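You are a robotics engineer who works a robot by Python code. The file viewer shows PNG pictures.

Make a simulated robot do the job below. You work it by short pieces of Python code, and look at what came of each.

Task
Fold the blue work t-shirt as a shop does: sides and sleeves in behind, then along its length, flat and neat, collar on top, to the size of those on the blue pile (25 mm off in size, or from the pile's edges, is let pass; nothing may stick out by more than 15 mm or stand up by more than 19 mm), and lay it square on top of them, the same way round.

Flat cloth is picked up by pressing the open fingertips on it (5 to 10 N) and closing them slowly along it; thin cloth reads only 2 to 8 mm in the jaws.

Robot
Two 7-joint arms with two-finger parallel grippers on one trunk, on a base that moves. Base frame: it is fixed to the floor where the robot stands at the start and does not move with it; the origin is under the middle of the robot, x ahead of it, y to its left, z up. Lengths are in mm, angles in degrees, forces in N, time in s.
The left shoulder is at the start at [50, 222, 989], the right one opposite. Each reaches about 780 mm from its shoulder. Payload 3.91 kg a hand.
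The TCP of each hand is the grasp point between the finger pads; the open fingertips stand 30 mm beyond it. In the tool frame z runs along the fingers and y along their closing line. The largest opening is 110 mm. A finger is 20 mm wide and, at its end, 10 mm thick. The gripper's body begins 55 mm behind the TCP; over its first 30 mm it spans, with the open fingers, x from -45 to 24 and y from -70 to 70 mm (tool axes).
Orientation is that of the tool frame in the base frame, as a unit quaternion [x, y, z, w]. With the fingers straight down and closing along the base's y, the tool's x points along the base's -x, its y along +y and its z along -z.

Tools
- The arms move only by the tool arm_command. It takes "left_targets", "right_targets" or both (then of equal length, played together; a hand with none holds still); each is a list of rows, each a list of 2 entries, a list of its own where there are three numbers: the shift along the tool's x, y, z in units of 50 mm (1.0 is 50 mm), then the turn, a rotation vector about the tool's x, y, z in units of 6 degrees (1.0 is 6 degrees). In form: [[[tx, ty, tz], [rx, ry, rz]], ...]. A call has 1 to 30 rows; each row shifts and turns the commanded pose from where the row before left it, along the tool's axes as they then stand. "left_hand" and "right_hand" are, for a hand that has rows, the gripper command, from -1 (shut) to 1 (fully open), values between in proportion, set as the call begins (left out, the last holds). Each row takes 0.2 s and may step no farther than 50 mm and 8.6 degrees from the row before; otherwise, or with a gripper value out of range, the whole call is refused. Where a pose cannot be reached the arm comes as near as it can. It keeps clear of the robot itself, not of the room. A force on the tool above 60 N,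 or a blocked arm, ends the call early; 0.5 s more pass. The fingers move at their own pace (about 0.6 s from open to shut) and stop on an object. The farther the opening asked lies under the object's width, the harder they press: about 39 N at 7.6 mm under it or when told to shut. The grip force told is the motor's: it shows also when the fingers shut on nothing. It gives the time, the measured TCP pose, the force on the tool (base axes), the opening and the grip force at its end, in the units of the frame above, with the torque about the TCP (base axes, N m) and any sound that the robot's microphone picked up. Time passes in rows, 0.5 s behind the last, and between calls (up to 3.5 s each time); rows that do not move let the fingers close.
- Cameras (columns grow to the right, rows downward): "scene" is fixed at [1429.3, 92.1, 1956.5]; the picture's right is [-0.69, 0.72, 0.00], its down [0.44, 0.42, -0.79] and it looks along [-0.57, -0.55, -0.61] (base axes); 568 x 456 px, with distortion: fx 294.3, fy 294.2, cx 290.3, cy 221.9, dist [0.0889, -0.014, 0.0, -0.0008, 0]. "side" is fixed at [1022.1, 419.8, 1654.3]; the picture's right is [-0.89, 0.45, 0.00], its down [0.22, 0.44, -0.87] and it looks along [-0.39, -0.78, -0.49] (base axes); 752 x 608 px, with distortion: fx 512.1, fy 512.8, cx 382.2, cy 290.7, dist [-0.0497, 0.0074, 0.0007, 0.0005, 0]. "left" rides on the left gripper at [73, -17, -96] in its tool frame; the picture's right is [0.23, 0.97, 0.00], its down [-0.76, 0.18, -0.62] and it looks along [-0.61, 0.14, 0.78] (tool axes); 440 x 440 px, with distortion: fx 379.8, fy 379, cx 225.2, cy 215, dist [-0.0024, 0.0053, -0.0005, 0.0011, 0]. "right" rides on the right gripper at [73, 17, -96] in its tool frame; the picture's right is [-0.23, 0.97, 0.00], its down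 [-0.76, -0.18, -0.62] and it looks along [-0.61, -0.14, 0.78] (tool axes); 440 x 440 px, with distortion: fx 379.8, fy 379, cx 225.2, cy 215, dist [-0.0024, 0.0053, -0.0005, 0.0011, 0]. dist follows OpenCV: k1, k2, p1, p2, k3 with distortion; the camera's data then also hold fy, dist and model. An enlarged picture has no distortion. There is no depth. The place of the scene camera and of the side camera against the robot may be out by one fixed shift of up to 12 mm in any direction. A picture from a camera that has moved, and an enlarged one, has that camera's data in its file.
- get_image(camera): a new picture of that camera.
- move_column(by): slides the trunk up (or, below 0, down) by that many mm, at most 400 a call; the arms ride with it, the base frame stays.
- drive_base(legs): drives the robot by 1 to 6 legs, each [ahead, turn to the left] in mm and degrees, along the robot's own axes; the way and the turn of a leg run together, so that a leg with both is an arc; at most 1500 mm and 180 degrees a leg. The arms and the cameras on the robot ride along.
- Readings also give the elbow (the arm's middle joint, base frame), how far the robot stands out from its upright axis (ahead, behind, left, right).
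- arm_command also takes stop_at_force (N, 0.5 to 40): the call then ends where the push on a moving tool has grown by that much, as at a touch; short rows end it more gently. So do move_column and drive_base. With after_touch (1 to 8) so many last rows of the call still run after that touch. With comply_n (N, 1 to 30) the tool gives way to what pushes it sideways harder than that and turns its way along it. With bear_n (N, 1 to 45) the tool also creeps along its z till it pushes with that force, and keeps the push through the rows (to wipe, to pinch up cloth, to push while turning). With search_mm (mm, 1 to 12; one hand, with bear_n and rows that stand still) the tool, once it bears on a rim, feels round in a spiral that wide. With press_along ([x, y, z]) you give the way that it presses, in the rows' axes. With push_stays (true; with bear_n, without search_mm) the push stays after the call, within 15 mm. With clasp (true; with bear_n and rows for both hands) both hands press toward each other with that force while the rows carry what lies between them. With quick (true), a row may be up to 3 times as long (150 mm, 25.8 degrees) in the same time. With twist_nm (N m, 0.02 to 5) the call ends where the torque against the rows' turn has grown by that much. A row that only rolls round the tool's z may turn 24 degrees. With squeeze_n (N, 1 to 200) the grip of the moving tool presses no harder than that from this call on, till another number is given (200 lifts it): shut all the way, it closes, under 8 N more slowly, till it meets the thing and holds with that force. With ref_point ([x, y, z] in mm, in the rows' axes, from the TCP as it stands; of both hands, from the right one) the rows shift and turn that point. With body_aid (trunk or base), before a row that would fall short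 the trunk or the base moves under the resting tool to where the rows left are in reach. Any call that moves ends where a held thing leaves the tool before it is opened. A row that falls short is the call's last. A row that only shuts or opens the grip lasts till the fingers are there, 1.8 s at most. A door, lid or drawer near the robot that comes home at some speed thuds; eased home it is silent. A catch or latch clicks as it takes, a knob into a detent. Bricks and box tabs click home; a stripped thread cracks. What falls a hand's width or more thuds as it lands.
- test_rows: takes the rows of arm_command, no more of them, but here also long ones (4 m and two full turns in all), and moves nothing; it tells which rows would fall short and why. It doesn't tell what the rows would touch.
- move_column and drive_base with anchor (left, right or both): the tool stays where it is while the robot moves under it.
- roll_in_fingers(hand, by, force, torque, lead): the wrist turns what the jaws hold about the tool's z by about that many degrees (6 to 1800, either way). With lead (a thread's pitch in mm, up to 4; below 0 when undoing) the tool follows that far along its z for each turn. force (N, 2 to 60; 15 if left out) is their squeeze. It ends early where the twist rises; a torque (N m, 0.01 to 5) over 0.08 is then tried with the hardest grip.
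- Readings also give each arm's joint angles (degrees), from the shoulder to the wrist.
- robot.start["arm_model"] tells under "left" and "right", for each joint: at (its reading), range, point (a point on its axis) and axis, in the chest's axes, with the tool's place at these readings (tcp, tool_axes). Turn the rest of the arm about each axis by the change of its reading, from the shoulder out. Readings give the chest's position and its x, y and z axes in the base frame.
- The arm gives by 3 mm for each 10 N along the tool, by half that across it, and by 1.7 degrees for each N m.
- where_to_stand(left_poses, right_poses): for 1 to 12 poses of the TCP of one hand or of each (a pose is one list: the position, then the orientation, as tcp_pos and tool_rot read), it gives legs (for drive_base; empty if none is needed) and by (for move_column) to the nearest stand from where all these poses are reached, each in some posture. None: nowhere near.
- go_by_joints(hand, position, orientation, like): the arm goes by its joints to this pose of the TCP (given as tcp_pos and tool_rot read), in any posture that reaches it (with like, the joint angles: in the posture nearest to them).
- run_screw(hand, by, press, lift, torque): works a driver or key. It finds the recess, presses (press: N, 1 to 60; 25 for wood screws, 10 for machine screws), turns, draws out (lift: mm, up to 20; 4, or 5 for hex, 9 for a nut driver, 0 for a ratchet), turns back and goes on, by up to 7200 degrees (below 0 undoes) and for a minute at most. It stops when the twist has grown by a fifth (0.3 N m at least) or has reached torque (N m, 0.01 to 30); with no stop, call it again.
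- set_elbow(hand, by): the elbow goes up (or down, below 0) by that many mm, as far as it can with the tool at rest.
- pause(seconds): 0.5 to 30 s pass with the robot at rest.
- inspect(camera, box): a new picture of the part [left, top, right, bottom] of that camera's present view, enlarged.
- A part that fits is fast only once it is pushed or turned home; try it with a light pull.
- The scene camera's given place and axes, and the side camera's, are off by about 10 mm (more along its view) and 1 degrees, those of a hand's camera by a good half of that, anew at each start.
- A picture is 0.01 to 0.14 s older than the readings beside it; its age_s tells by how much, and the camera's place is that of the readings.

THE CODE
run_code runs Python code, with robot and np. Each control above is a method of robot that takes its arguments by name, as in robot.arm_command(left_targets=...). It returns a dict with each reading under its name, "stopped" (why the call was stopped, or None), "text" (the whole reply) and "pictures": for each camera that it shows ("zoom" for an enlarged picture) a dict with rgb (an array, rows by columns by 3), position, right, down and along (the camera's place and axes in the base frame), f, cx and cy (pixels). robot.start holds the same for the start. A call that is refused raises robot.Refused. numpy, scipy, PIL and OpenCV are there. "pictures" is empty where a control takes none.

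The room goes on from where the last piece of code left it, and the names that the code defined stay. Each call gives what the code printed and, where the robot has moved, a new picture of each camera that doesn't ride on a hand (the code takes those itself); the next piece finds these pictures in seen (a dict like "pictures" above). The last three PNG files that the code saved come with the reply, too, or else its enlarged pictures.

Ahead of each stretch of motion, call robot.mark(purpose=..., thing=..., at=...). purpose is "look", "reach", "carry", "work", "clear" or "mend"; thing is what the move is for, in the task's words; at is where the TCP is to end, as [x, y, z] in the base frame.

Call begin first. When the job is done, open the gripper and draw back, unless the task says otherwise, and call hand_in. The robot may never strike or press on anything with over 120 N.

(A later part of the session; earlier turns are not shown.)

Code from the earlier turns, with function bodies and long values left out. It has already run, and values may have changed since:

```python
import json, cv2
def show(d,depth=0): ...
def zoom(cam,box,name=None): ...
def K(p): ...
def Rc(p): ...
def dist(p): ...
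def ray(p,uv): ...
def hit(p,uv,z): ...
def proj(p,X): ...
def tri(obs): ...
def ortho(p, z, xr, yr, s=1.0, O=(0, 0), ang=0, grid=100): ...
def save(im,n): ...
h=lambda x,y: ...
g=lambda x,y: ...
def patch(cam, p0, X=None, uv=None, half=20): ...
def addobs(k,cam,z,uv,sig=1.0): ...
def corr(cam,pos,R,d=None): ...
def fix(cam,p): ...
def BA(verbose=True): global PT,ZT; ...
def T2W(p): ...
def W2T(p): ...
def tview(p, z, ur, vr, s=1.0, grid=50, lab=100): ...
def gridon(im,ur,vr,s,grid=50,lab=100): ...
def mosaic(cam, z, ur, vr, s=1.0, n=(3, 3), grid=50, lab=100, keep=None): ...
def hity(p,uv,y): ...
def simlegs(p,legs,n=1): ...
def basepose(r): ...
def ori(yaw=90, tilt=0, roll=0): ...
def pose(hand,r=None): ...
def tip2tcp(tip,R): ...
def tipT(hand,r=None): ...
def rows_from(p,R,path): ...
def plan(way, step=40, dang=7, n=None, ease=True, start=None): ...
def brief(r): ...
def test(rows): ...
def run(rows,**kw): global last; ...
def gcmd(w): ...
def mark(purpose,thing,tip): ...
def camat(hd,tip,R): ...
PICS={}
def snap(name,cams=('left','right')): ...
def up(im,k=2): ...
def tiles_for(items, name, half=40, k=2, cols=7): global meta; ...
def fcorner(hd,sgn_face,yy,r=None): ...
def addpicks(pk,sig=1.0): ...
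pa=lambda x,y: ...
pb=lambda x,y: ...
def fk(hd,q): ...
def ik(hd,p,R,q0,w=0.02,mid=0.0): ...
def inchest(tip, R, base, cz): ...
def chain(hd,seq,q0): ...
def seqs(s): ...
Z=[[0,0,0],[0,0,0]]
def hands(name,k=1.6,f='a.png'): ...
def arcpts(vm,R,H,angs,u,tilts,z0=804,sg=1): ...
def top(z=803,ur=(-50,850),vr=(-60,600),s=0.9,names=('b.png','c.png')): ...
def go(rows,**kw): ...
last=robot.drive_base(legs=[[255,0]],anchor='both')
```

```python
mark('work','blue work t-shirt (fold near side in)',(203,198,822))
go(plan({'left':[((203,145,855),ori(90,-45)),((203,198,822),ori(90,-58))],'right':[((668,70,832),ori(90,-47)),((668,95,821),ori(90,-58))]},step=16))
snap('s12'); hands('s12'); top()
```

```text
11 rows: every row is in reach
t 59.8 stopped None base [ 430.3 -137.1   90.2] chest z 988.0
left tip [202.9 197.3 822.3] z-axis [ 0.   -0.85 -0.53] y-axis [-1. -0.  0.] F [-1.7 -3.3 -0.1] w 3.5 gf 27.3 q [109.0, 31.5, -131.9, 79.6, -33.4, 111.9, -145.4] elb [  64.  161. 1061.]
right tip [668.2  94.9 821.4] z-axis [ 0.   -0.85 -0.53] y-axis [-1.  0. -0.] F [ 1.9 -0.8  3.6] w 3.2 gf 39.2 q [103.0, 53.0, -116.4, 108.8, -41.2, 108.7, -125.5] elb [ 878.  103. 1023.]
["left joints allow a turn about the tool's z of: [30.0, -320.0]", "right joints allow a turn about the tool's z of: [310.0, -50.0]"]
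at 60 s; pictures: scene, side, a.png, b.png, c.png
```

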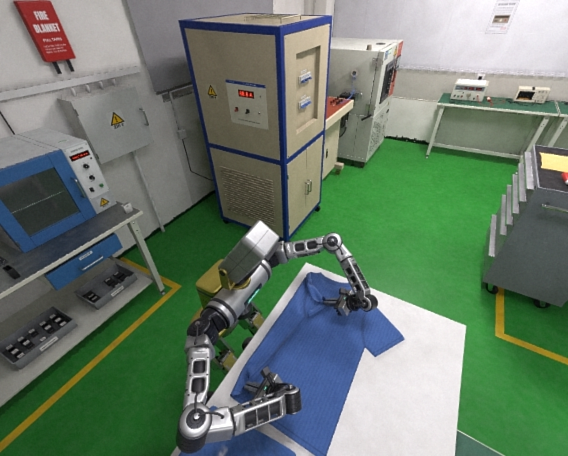

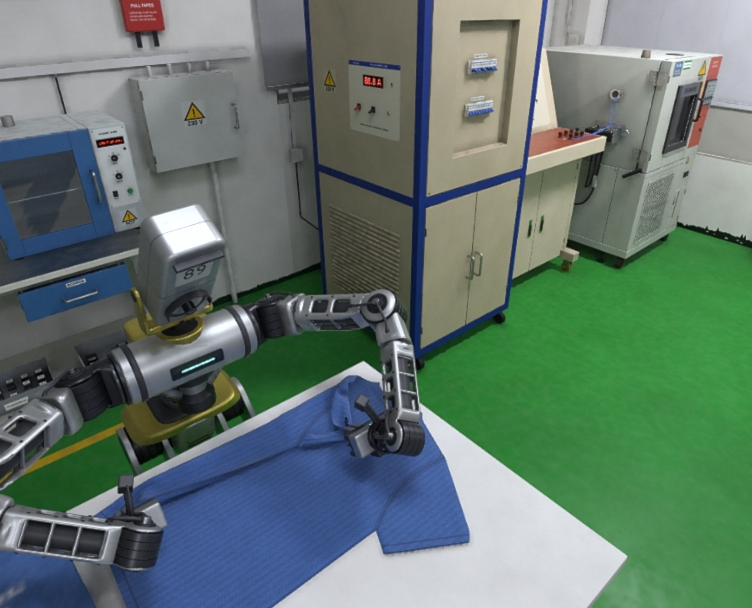

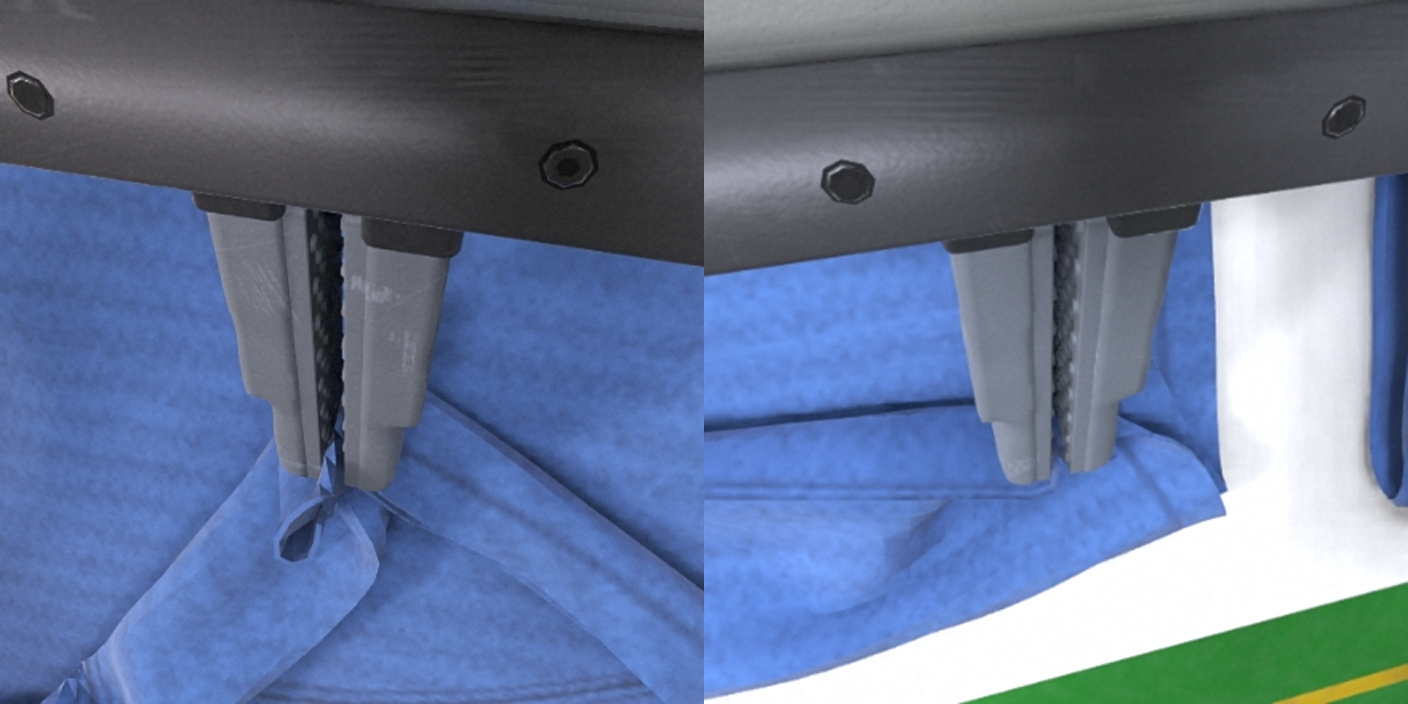

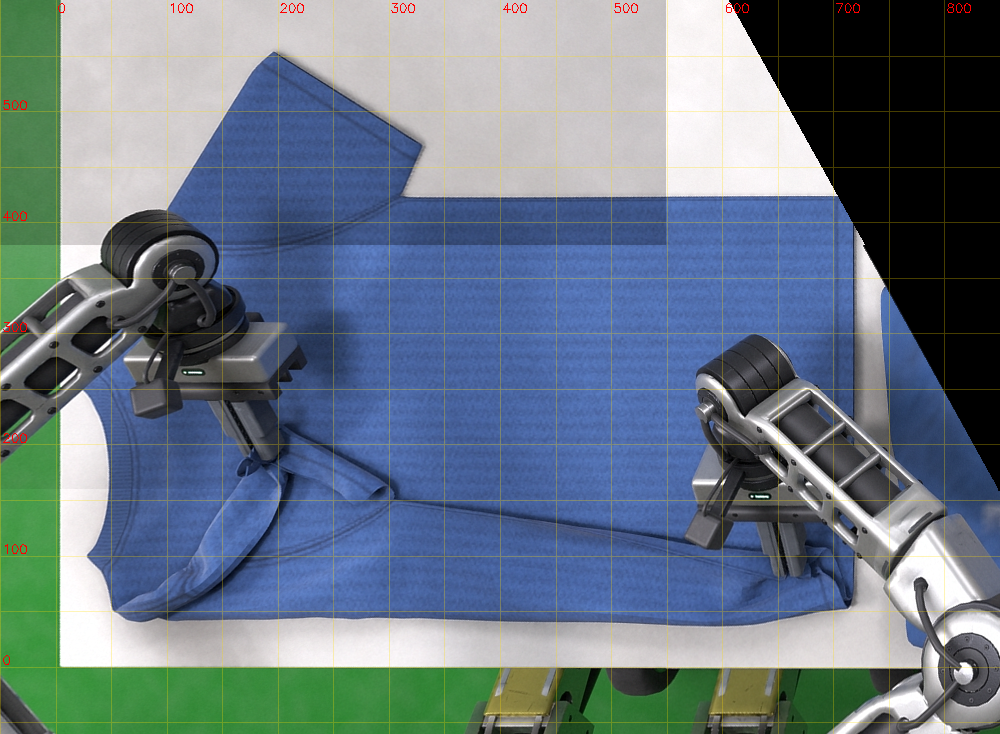

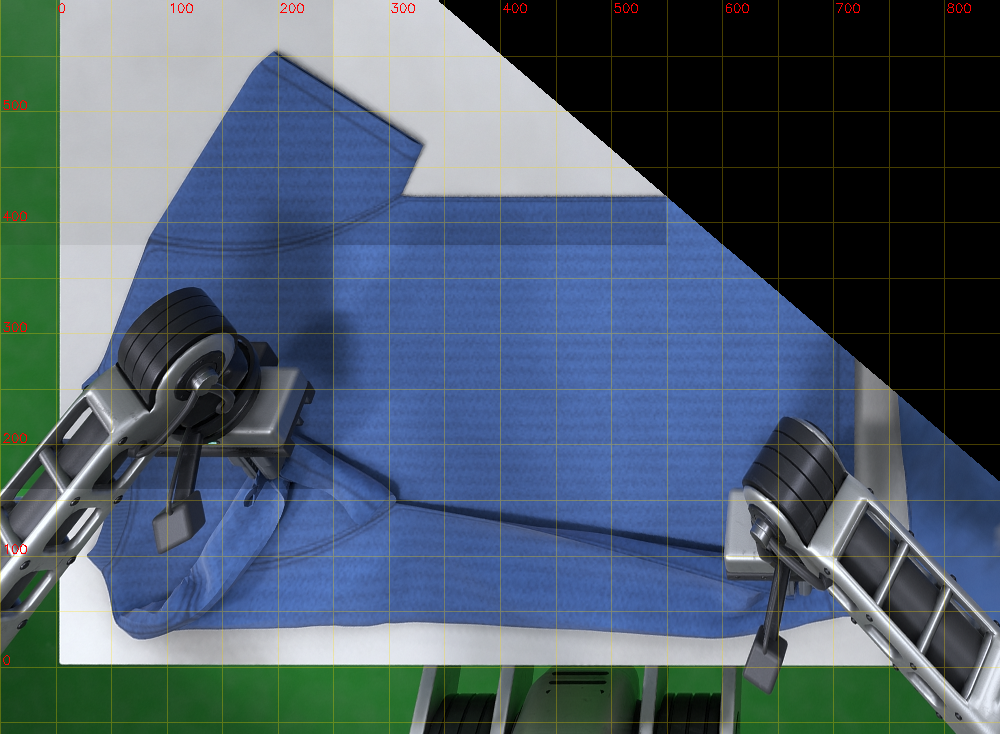

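```python
mark('clear','blue work t-shirt (near side)',(203,260,880))
def hold(n): return [Z]*n
rows=plan({'left':[((203,222,836),ori(90,-54)),((203,270,885),ori(90,-35))],'right':[((668,120,834),ori(90,-54)),((672,175,880),ori(90,-35))]},step=20)
rows={k:hold(2)+v for k,v in rows.items()}
go(rows,left_hand=gcmd(40),right_hand=gcmd(40),squeeze_n=200)
snap('s13'); hands('s13'); top()
```

```text
8 rows: every row is in reach
t 62.2 stopped None base [ 430.3 -137.    90.2] chest z 988.2
left tip [202.7 271.1 884.6] z-axis [ 0.   -0.58 -0.82] y-axis [-1. -0. -0.] F [-2.2 -2.7 -1.4] w 39.7 gf 0.0 q [120.0, 30.4, -127.7, 73.5, -40.4, 108.9, -147.4] elb [  69.  146. 1110.]
right tip [672.  174.7 880.6] z-axis [-0.   -0.57 -0.82] y-axis [-1. -0.  0.] F [ 0.9 -0.7 -0.5] w 40.0 gf 0.1 q [115.4, 52.3, -109.1, 103.3, -47.9, 110.2, -127.2] elb [ 875.   93. 1067.]
["left joints allow a turn about the tool's z of: [30.0, -330.0]", "right joints allow a turn about the tool's z of: [310.0, -50.0]"]
at 62 s; pictures: scene, side, a.png, b.png, c.png
```

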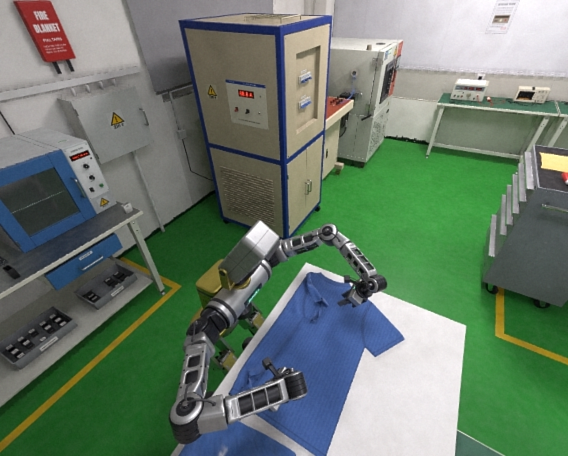

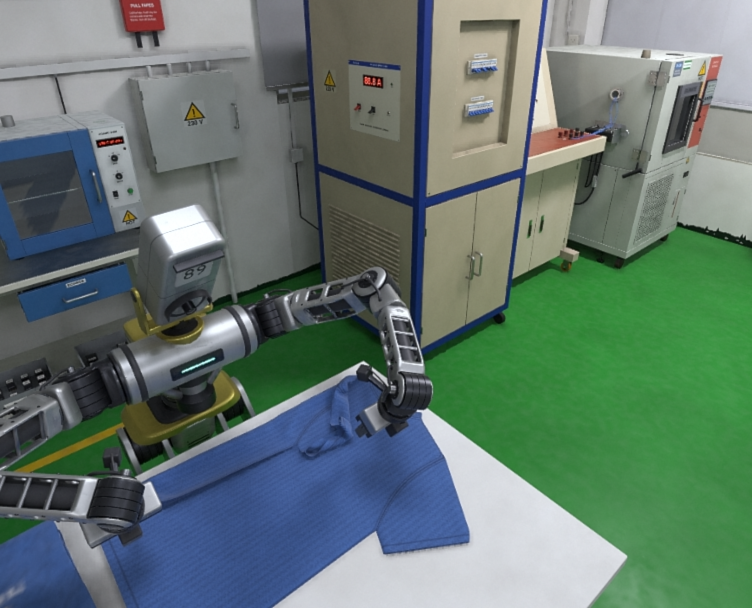

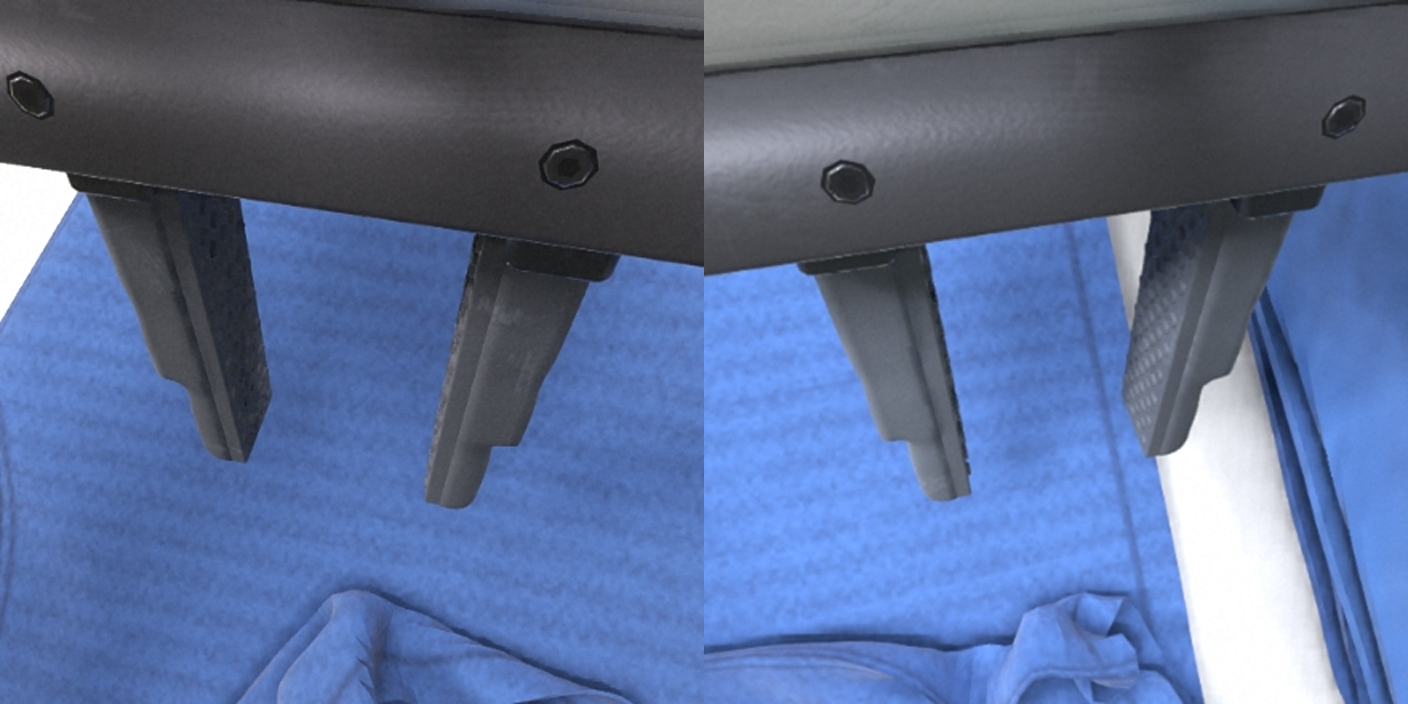

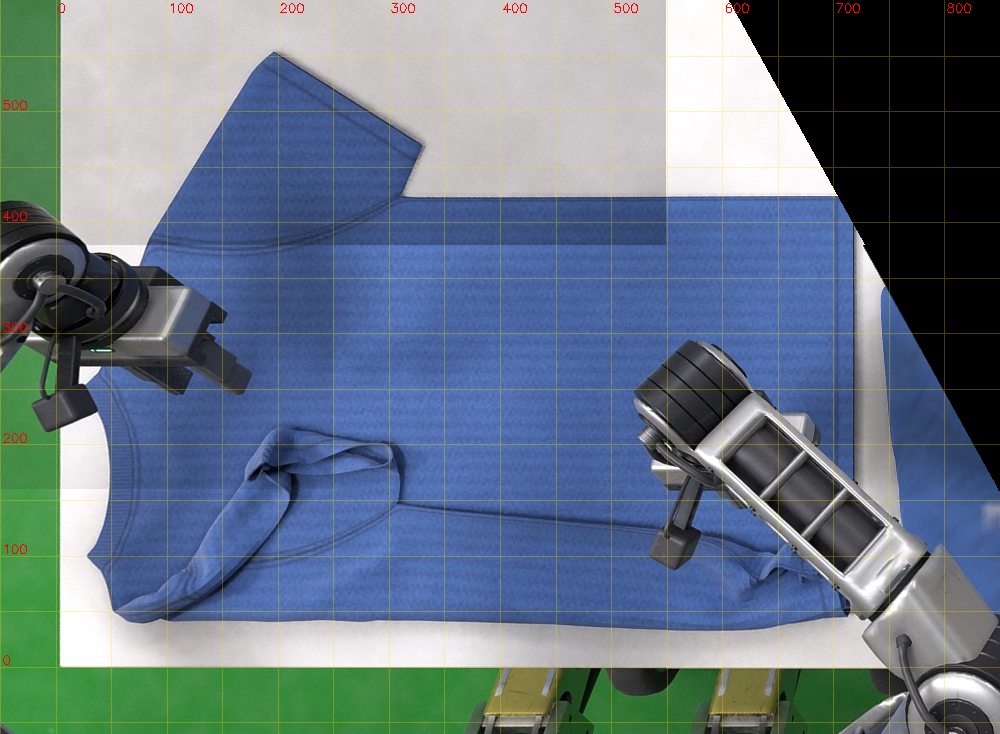

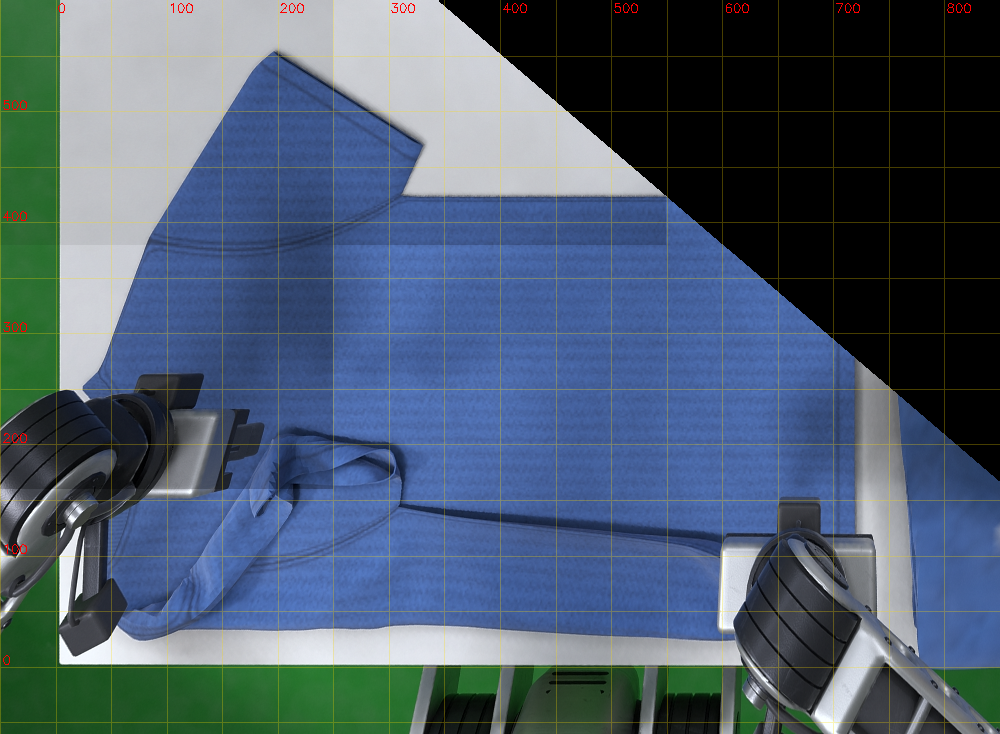

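```python
def zat(cam,pt,half,k=1.0):
    p0=fix(cam,robot.get_image(camera=cam)['pictures'][cam]); z=patch(cam,p0,T2W(np.array(pt,float)),half=half); return fix(cam,z)
a=zat('scene',(180,130,810),30); b=zat('side',(190,130,810),52); c=zat('scene',(660,90,810),28); d=zat('side',(660,90,810),50)
save(np.hstack([up(a['rgb'],1.335)[:605],b['rgb'][:605]]),'a.png'); save(np.hstack([up(c['rgb'],1.335)[:605],d['rgb'][:605]]),'b.png')
save(np.hstack([tview(a,808,(20,340),(0,280),0.45),tview(b,808,(20,340),(0,280),0.45)]),'c.png')
```

```text
at 62 s; pictures: a.png, b.png, c.png
```

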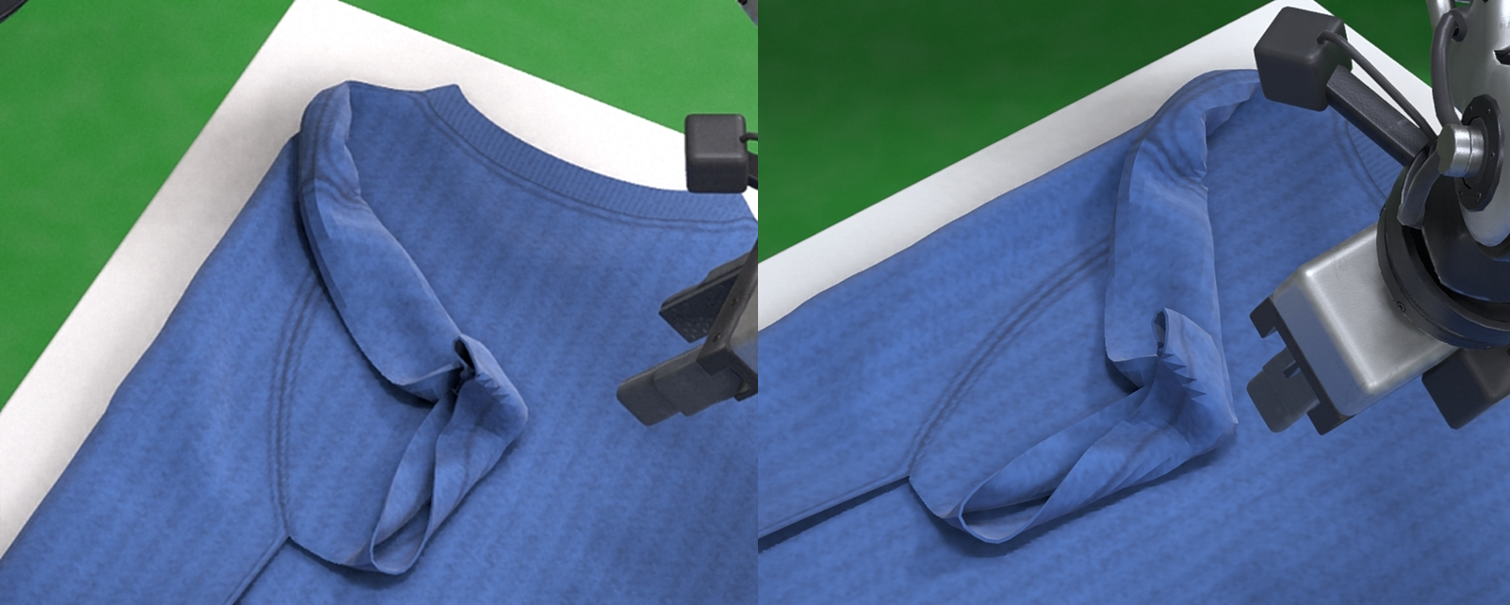

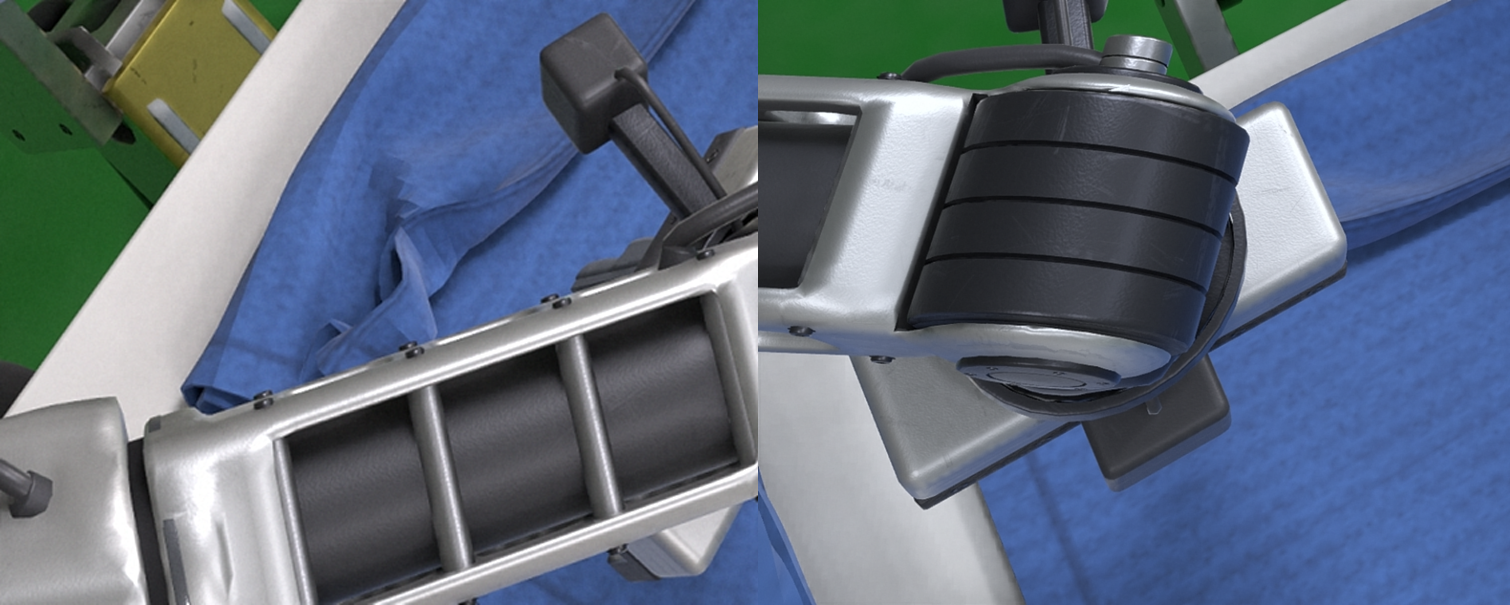

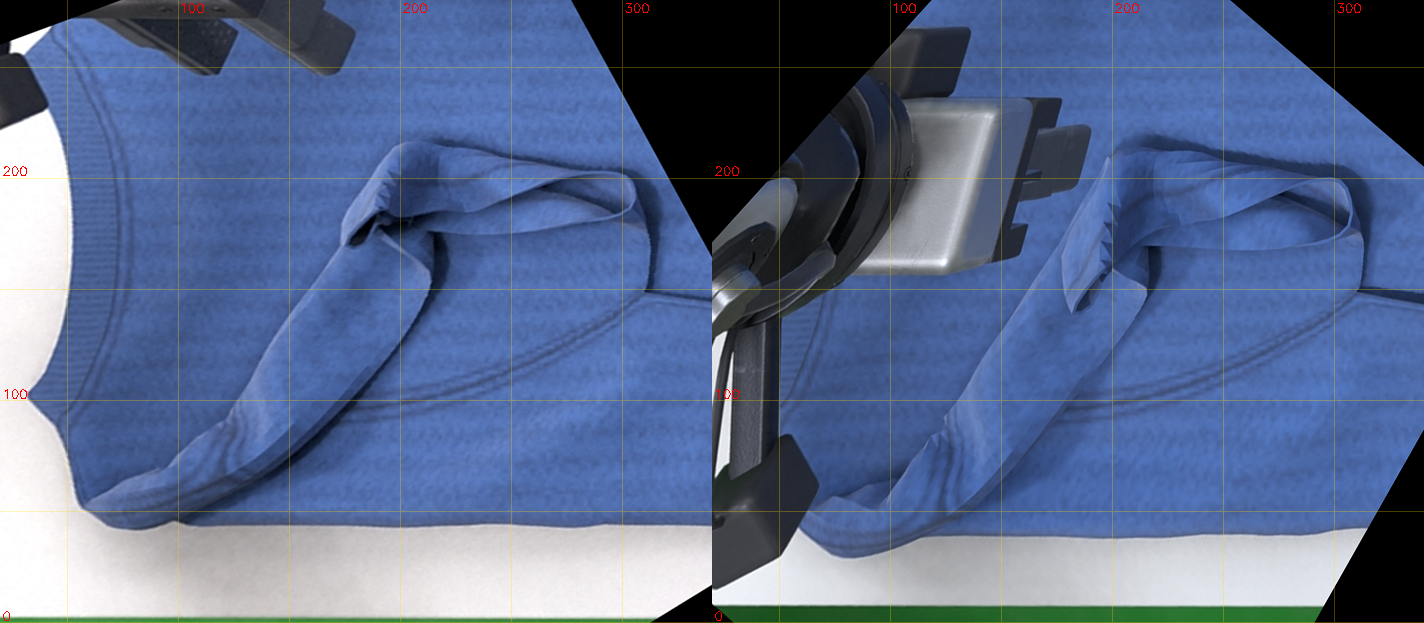

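```python
sc=lambda x,y:((x+.5)/1.335-.5,(y+.5)/1.335-.5)
def st(a,b,d,f=sc,off=758):
    for n,(A,B) in d.items():
        X,e=tri([(a,f(*A)),(b,(B[0]-off,B[1]))]); print(n,np.round(W2T(X),1),np.round(np.abs(e).max(),1))
st(a,b,{'tip':((461,337),(1166,308)),'cuffcorner':((390,380),(1108,355)),'apex':((528,415),(1236,425)),'loop':((372,545),(962,515)),'seam_on_cuff':((310,168),(1135,154)),'pit':((288,536),(910,477)),'seam_in':((318,272),(1108,248)),'kink':((440,397),(1142,388))})
# dense heights by matching top views
def dense(a,b,ur,vr,zs=np.arange(799,845,1.0),s=0.7,win=13):
    def nrm(im):
        g=cv2.cvtColor(im,cv2.COLOR_RGB2GRAY).astype('f4'); g=cv2.GaussianBlur(g,(0,0),0.9); return g-cv2.GaussianBlur(g,(0,0),5)
    C=[]
    for z in zs:
        A=nrm(tview(a,z,ur,vr,s,0)); B=nrm(tview(b,z,ur,vr,s,0)); f=lambda x:cv2.GaussianBlur(x,(0,0),win/2)
        C.append(f(A*B)/np.sqrt(f(A*A)*f(B*B)+1e-3))
    C=np.array(C); return zs[C.argmax(0)],C.max(0)
def hmap(H,Q,ur,vr,s,lo=800,hi=840,thr=0.5):
    im=cv2.applyColorMap(np.clip((H-lo)/(hi-lo)*255,0,255).astype('u1'),cv2.COLORMAP_TURBO)[...,::-1].copy(); im[Q<thr]=60
    im=gridon(im,ur,vr,s,50,50)
    for i in range(25,H.shape[0],40):
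        for j in range(25,H.shape[1],40):
            if Q[i,j]>thr: cv2.putText(im,str(int(H[i,j]-800)),(j-6,i+4),0,0.38,(255,255,255),1)
    return im
H,Q=dense(a,b,(20,340),(0,280),s=0.45,win=16); save(hmap(H,Q,(20,340),(0,280),0.45),'a.png')
```

```text
tip [211.6 185.  858.6] 0.3
cuffcorner [220.3 155.1 818.1] 0.5
apex [205.3 217.8 816.8] 2.4
loop [308.1 188.1 821.4] 7.9
seam_on_cuff [143.5  73.2 832.2] 12.8
pit [309.  148.1 806.1] 0.5
seam_in [177.7  96.2 810.7] 4.7
kink [221.3 180.5 821.3] 2.9
at 62 s; pictures: a.png
```

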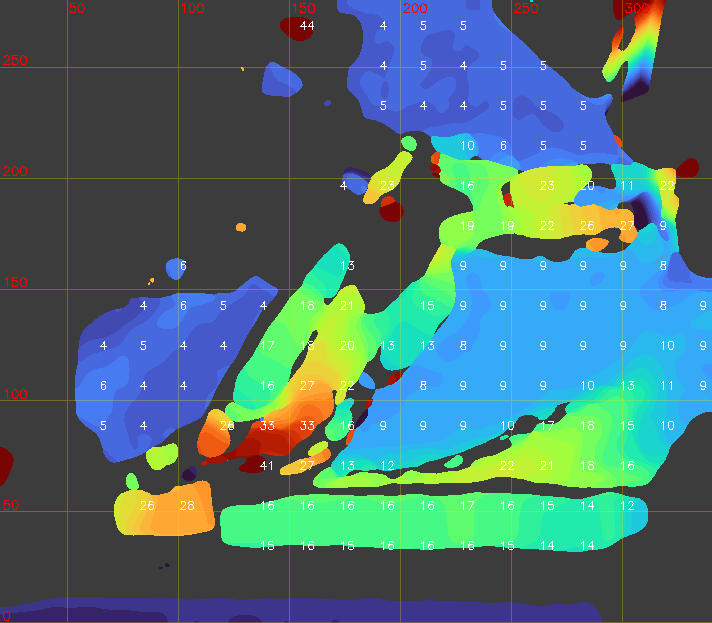

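```python
mark('mend','blue work t-shirt (smooth the near sleeve)',(150,245,812))
go(plan({'left':[((218,150,890),ori(108,-10)),((225,100,850),ori(118,0)),((225,100,813),ori(118,0))],'right':[((680,120,892),ori(90,-18)),((686,85,892),ori(90,-5)),((690,70,890),ori(90,0))]},step=28),left_hand=gcmd(42))
go(plan({'left':[((215,120,812),ori(118,0)),((178,195,812),ori(118,0))]},step=11))
snap('s14'); hands('s14')
def look2(pt,half=30,n='b.png'):
    a=zat('scene',pt,half); b=zat('side',pt,half*1.72)
    save(np.hstack([up(a['rgb'],1.335)[:605],b['rgb'][:605]]),n); return a,b
a,b=look2((180,150,810)); c,d=look2((660,100,810),24,'c.png')
```

```text
10 rows: left hand would fall short: row 8, 9, 10 (row 8: joint 4 at its end (1 is at the shoulder); short by 11.0 mm and 2.0 degrees; the last pose is in reach with the trunk moved by -100.0 mm; with body_aid the robot looks for a place from which the rows are in reach)
right hand would fall short: row 9, 10 (row 9: joint 4 at its end (1 is at the shoulder); short by 4.0 mm and 1.0 degrees; the last pose is in reach with the trunk moved by -50.0 mm; with body_aid the robot looks for a place from which the rows are in reach)
NOT RUN
27 rows: every row is in reach
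t 68.1 stopped None base [ 430.3 -137.    90.2] chest z 988.2
left tip [178.7 196.5 810.8] z-axis [ 0.   -0.02 -1.  ] y-axis [-0.89 -0.46  0.01] F [ 0.7 -2.3  1.2] w 39.7 gf 0.0 q [126.3, 64.3, -121.9, 127.5, -76.0, 82.6, -95.1] elb [ -54.   32. 1065.]
right tip [671.6 175.1 880.2] z-axis [-0.   -0.57 -0.82] y-axis [-1. -0.  0.] F [-0.2 -0.5 -0.5] w 40.0 gf 0.1 q [115.3, 52.2, -109.1, 103.2, -47.9, 110.2, -127.3] elb [ 875.   95. 1067.]
["left joints allow a turn about the tool's z of: [70.0, -270.0]"]
at 68 s; pictures: scene, side, a.png, b.png, c.png
```

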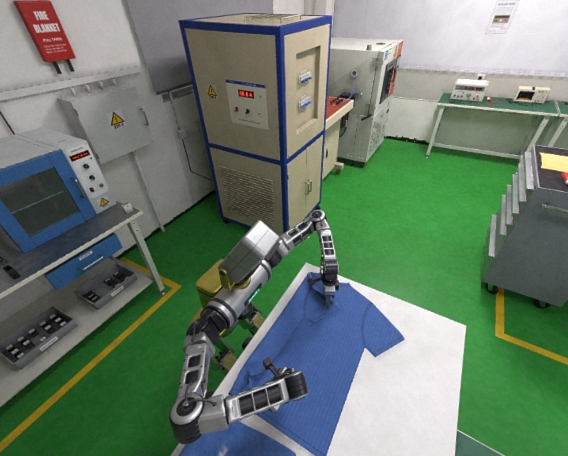

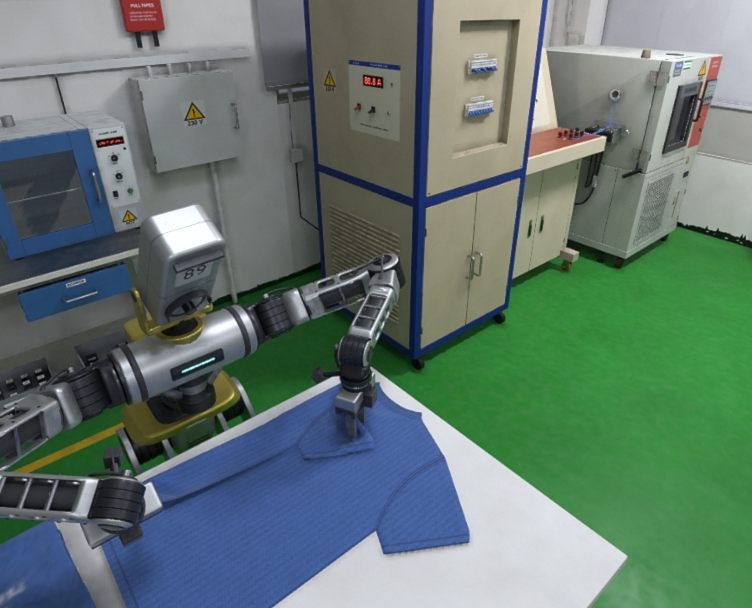

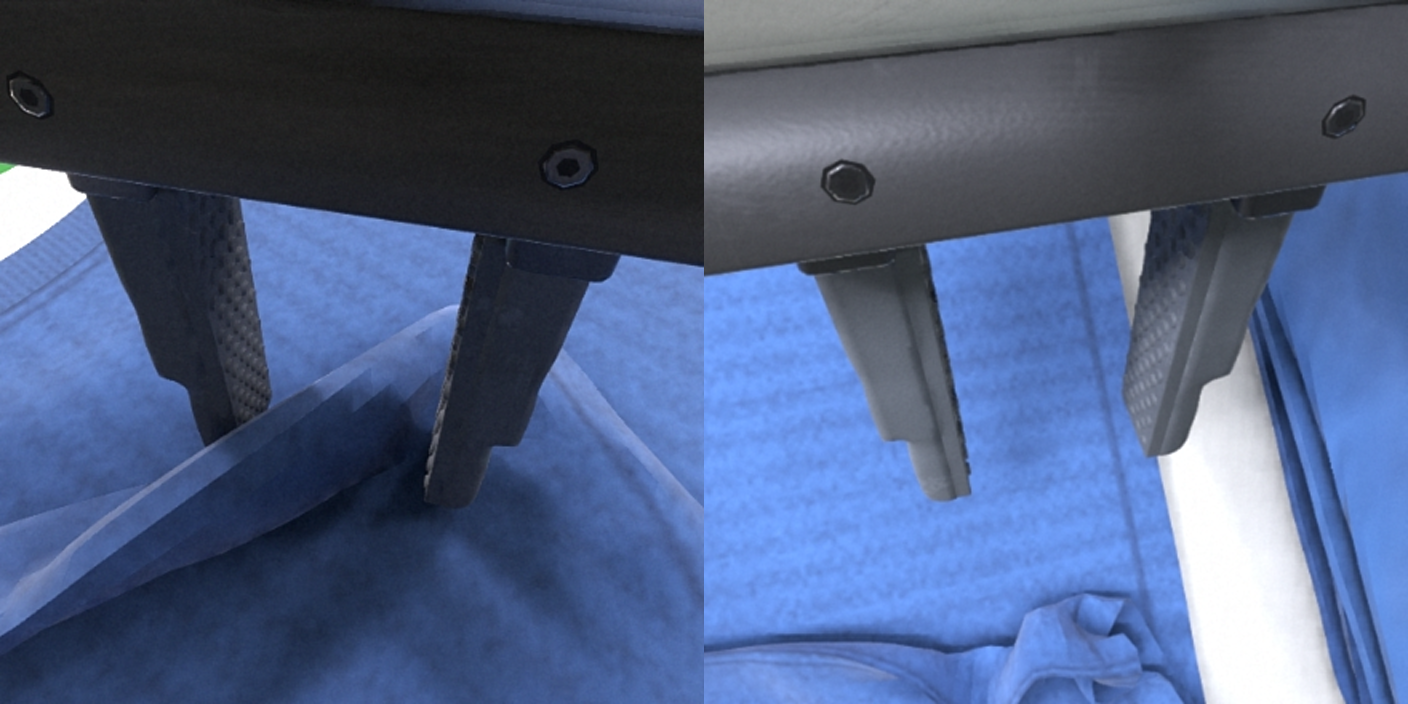

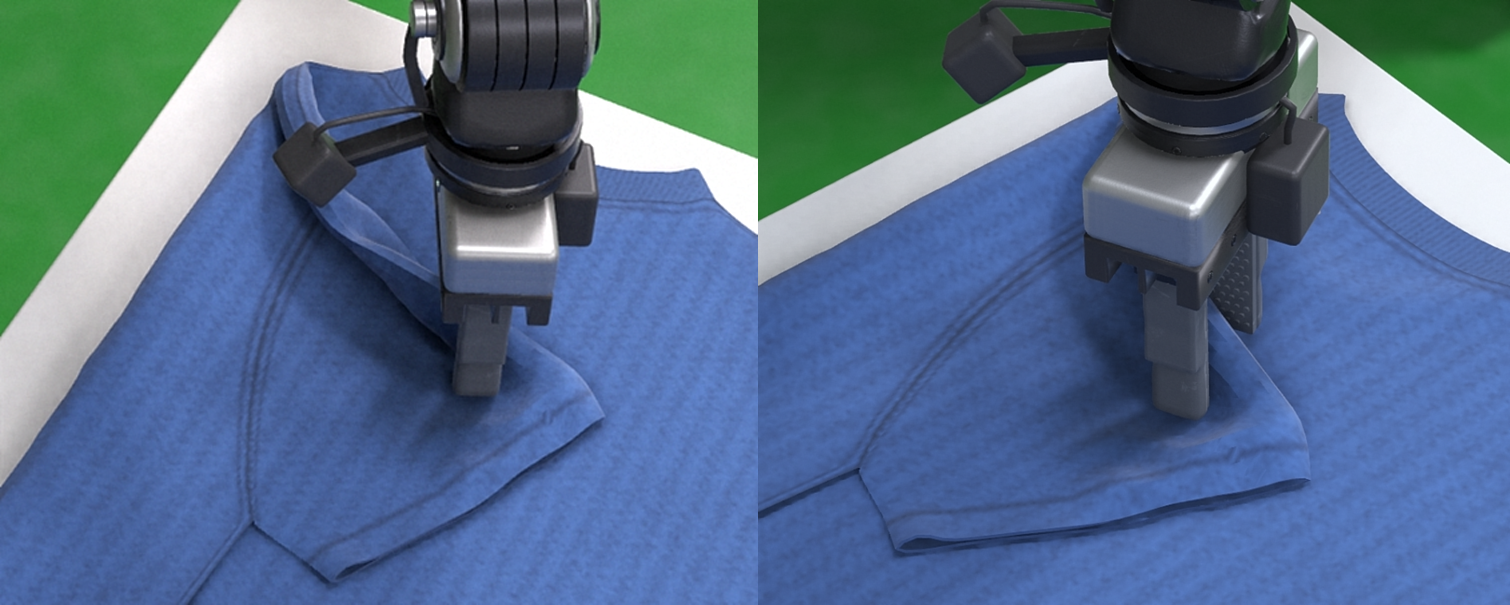

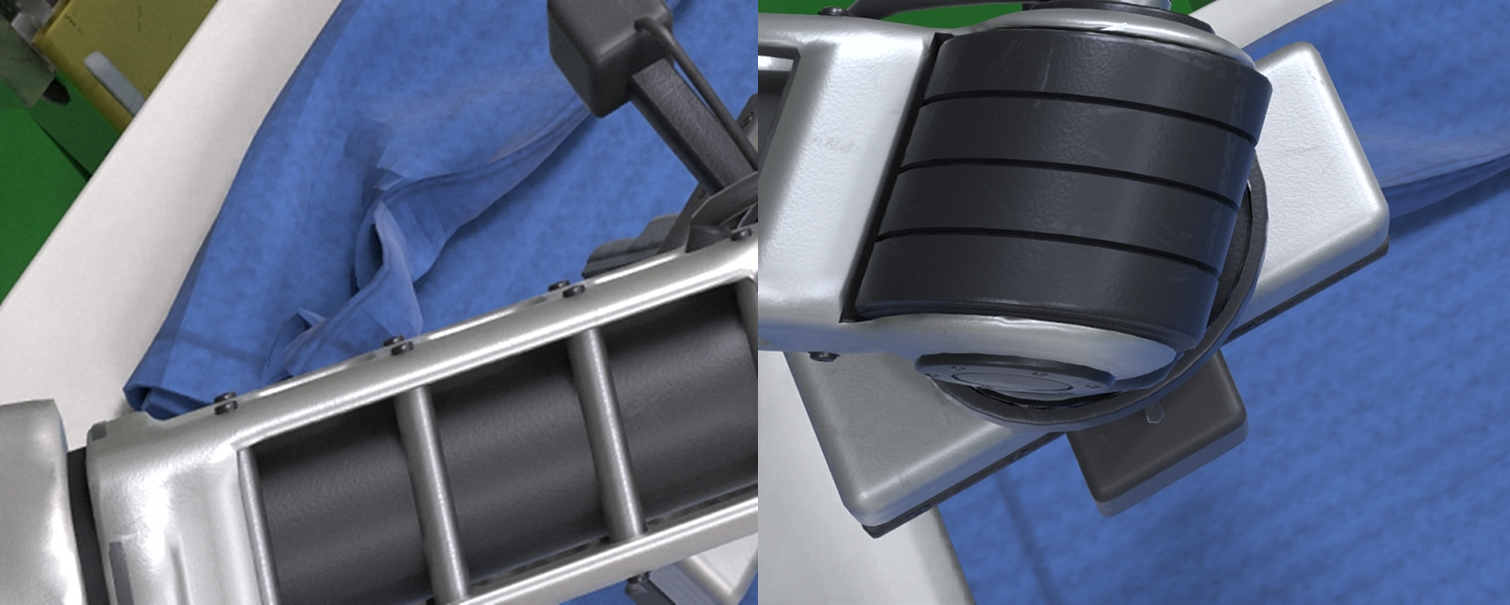

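```python
def go(rows,**kw):
    t=test(rows)
    if 'every row is in reach' not in t['text']: raise RuntimeError('not in reach, nothing run')
    return run(rows,**kw)
mark('mend','blue work t-shirt (smooth the near sleeve)',(110,225,870))
go(plan({'left':[((140,205,813),ori(118,0)),((112,215,822),ori(116,0)),((100,225,875),ori(112,0))],'right':[((680,135,885),ori(90,-26)),((684,110,888),ori(90,-18)),((688,85,890),ori(90,-10))]},step=14))
snap('s15'); hands('s15')
a,b=look2((180,150,810)); c,d=look2((660,100,810),24,'c.png')
```

```text
11 rows: every row is in reach
t 70.8 stopped None base [ 430.3 -137.    90.2] chest z 988.3
left tip [100.6 225.8 875.3] z-axis [ 0.  0. -1.] y-axis [-0.93 -0.37 -0.  ] F [-0.4 -2.6 -1.5] w 39.7 gf 0.1 q [133.3, 71.8, -118.6, 114.7, -73.0, 96.4, -117.7] elb [ -70.   -5. 1056.]
right tip [688.3  85.3 889.7] z-axis [-0.   -0.18 -0.98] y-axis [-1. -0.  0.] F [0.5 1.2 0.1] w 40.0 gf 0.0 q [129.9, 75.8, -101.6, 138.5, -53.5, 104.7, -113.5] elb [ 935.  -13. 1044.]
["left joints allow a turn about the tool's z of: [50.0, -290.0]", "right joints allow a turn about the tool's z of: [290.0, -60.0]"]
at 71 s; pictures: scene, side, a.png, b.png, c.png
```

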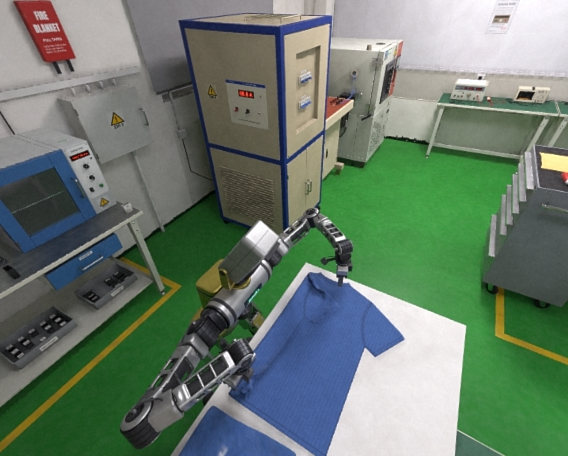

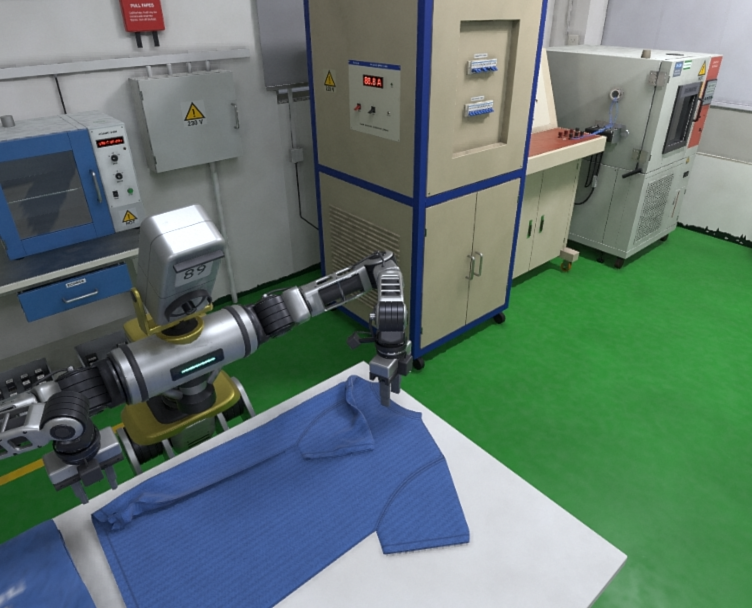

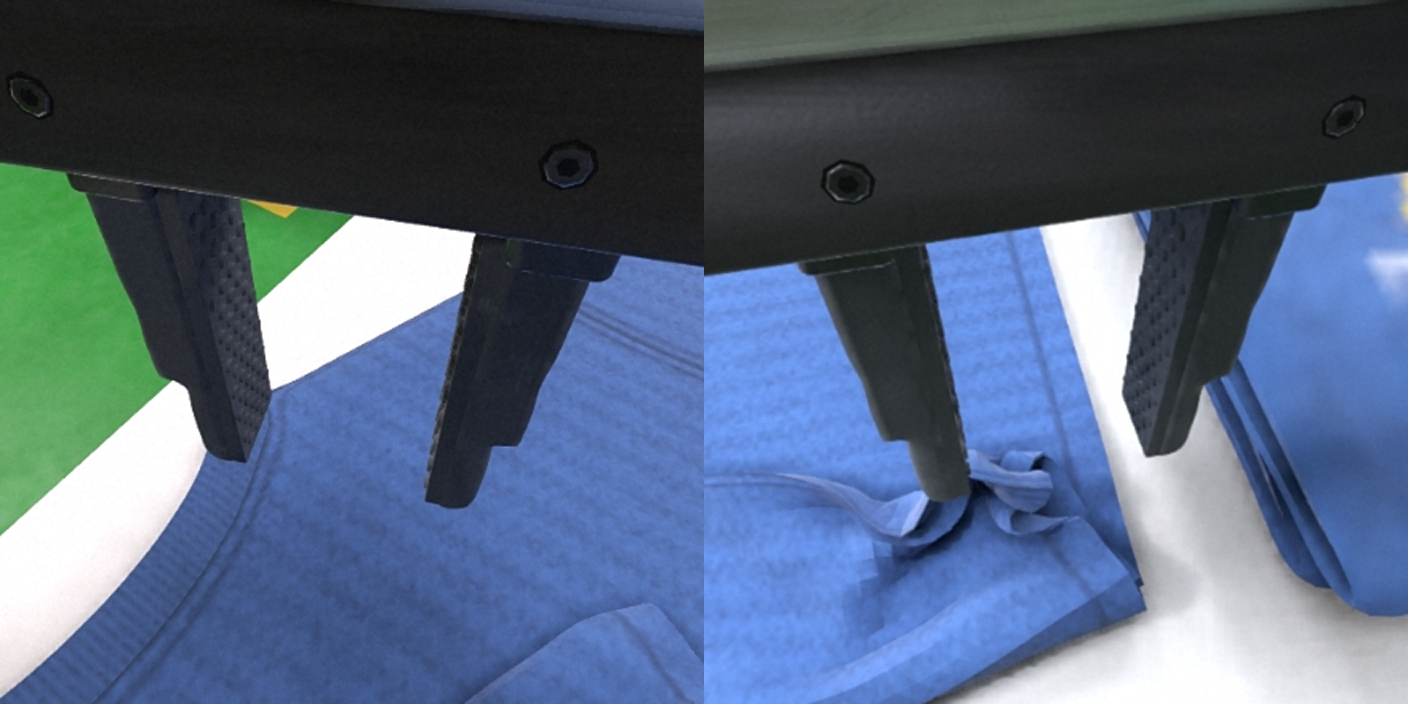

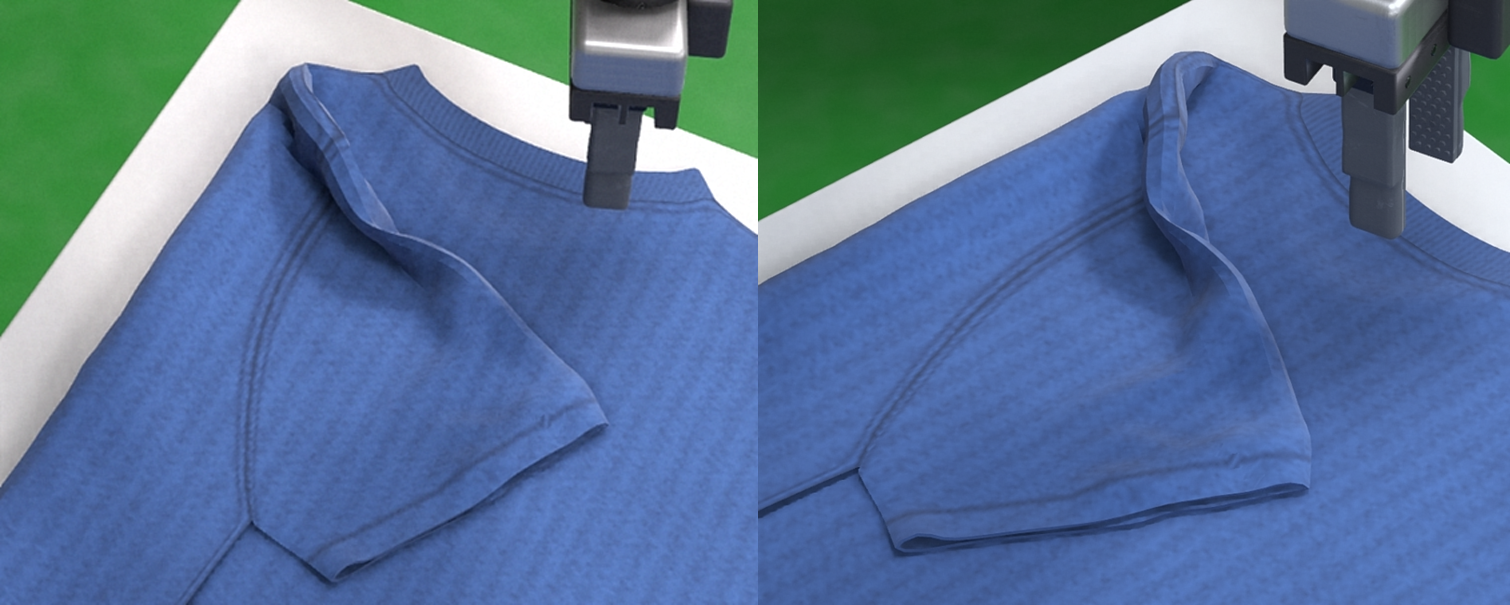

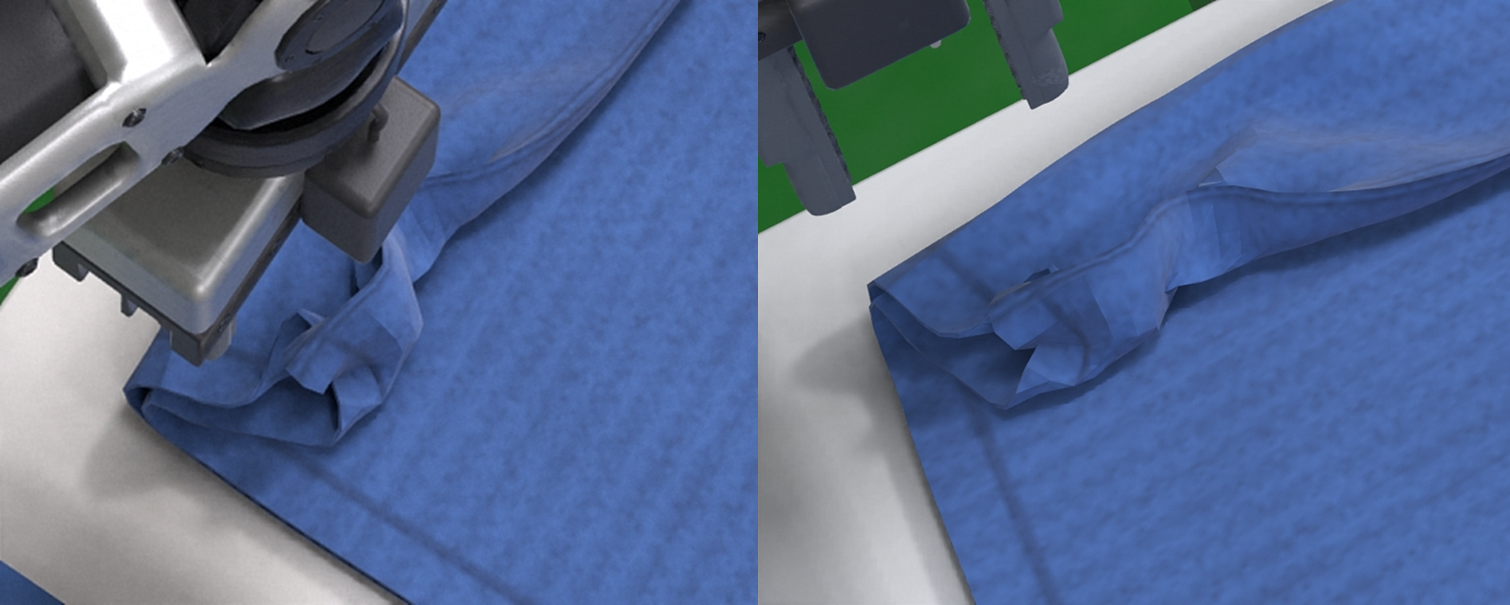

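```python
def hview(a,b,ur,vr,s=0.45,zz=812,zs=np.arange(799,860,1.0),win=14,hi=845):
    H,Q=dense(a,b,ur,vr,zs=zs,s=s,win=win)
    return np.hstack([tview(a,zz,ur,vr,s,25,50),tview(b,zz,ur,vr,s,25,50),hmap(H,Q,ur,vr,s,hi=hi)])
save(hview(a,b,(20,260),(20,300),0.42),'a.png')
save(hview(c,d,(550,760),(10,200),0.38),'b.png')
save(tview(fix('right',PICS[('s15','right')]),815,(550,760),(10,200),0.3,25,50),'c.png')
```

```text
at 71 s; pictures: a.png, b.png, c.png
```

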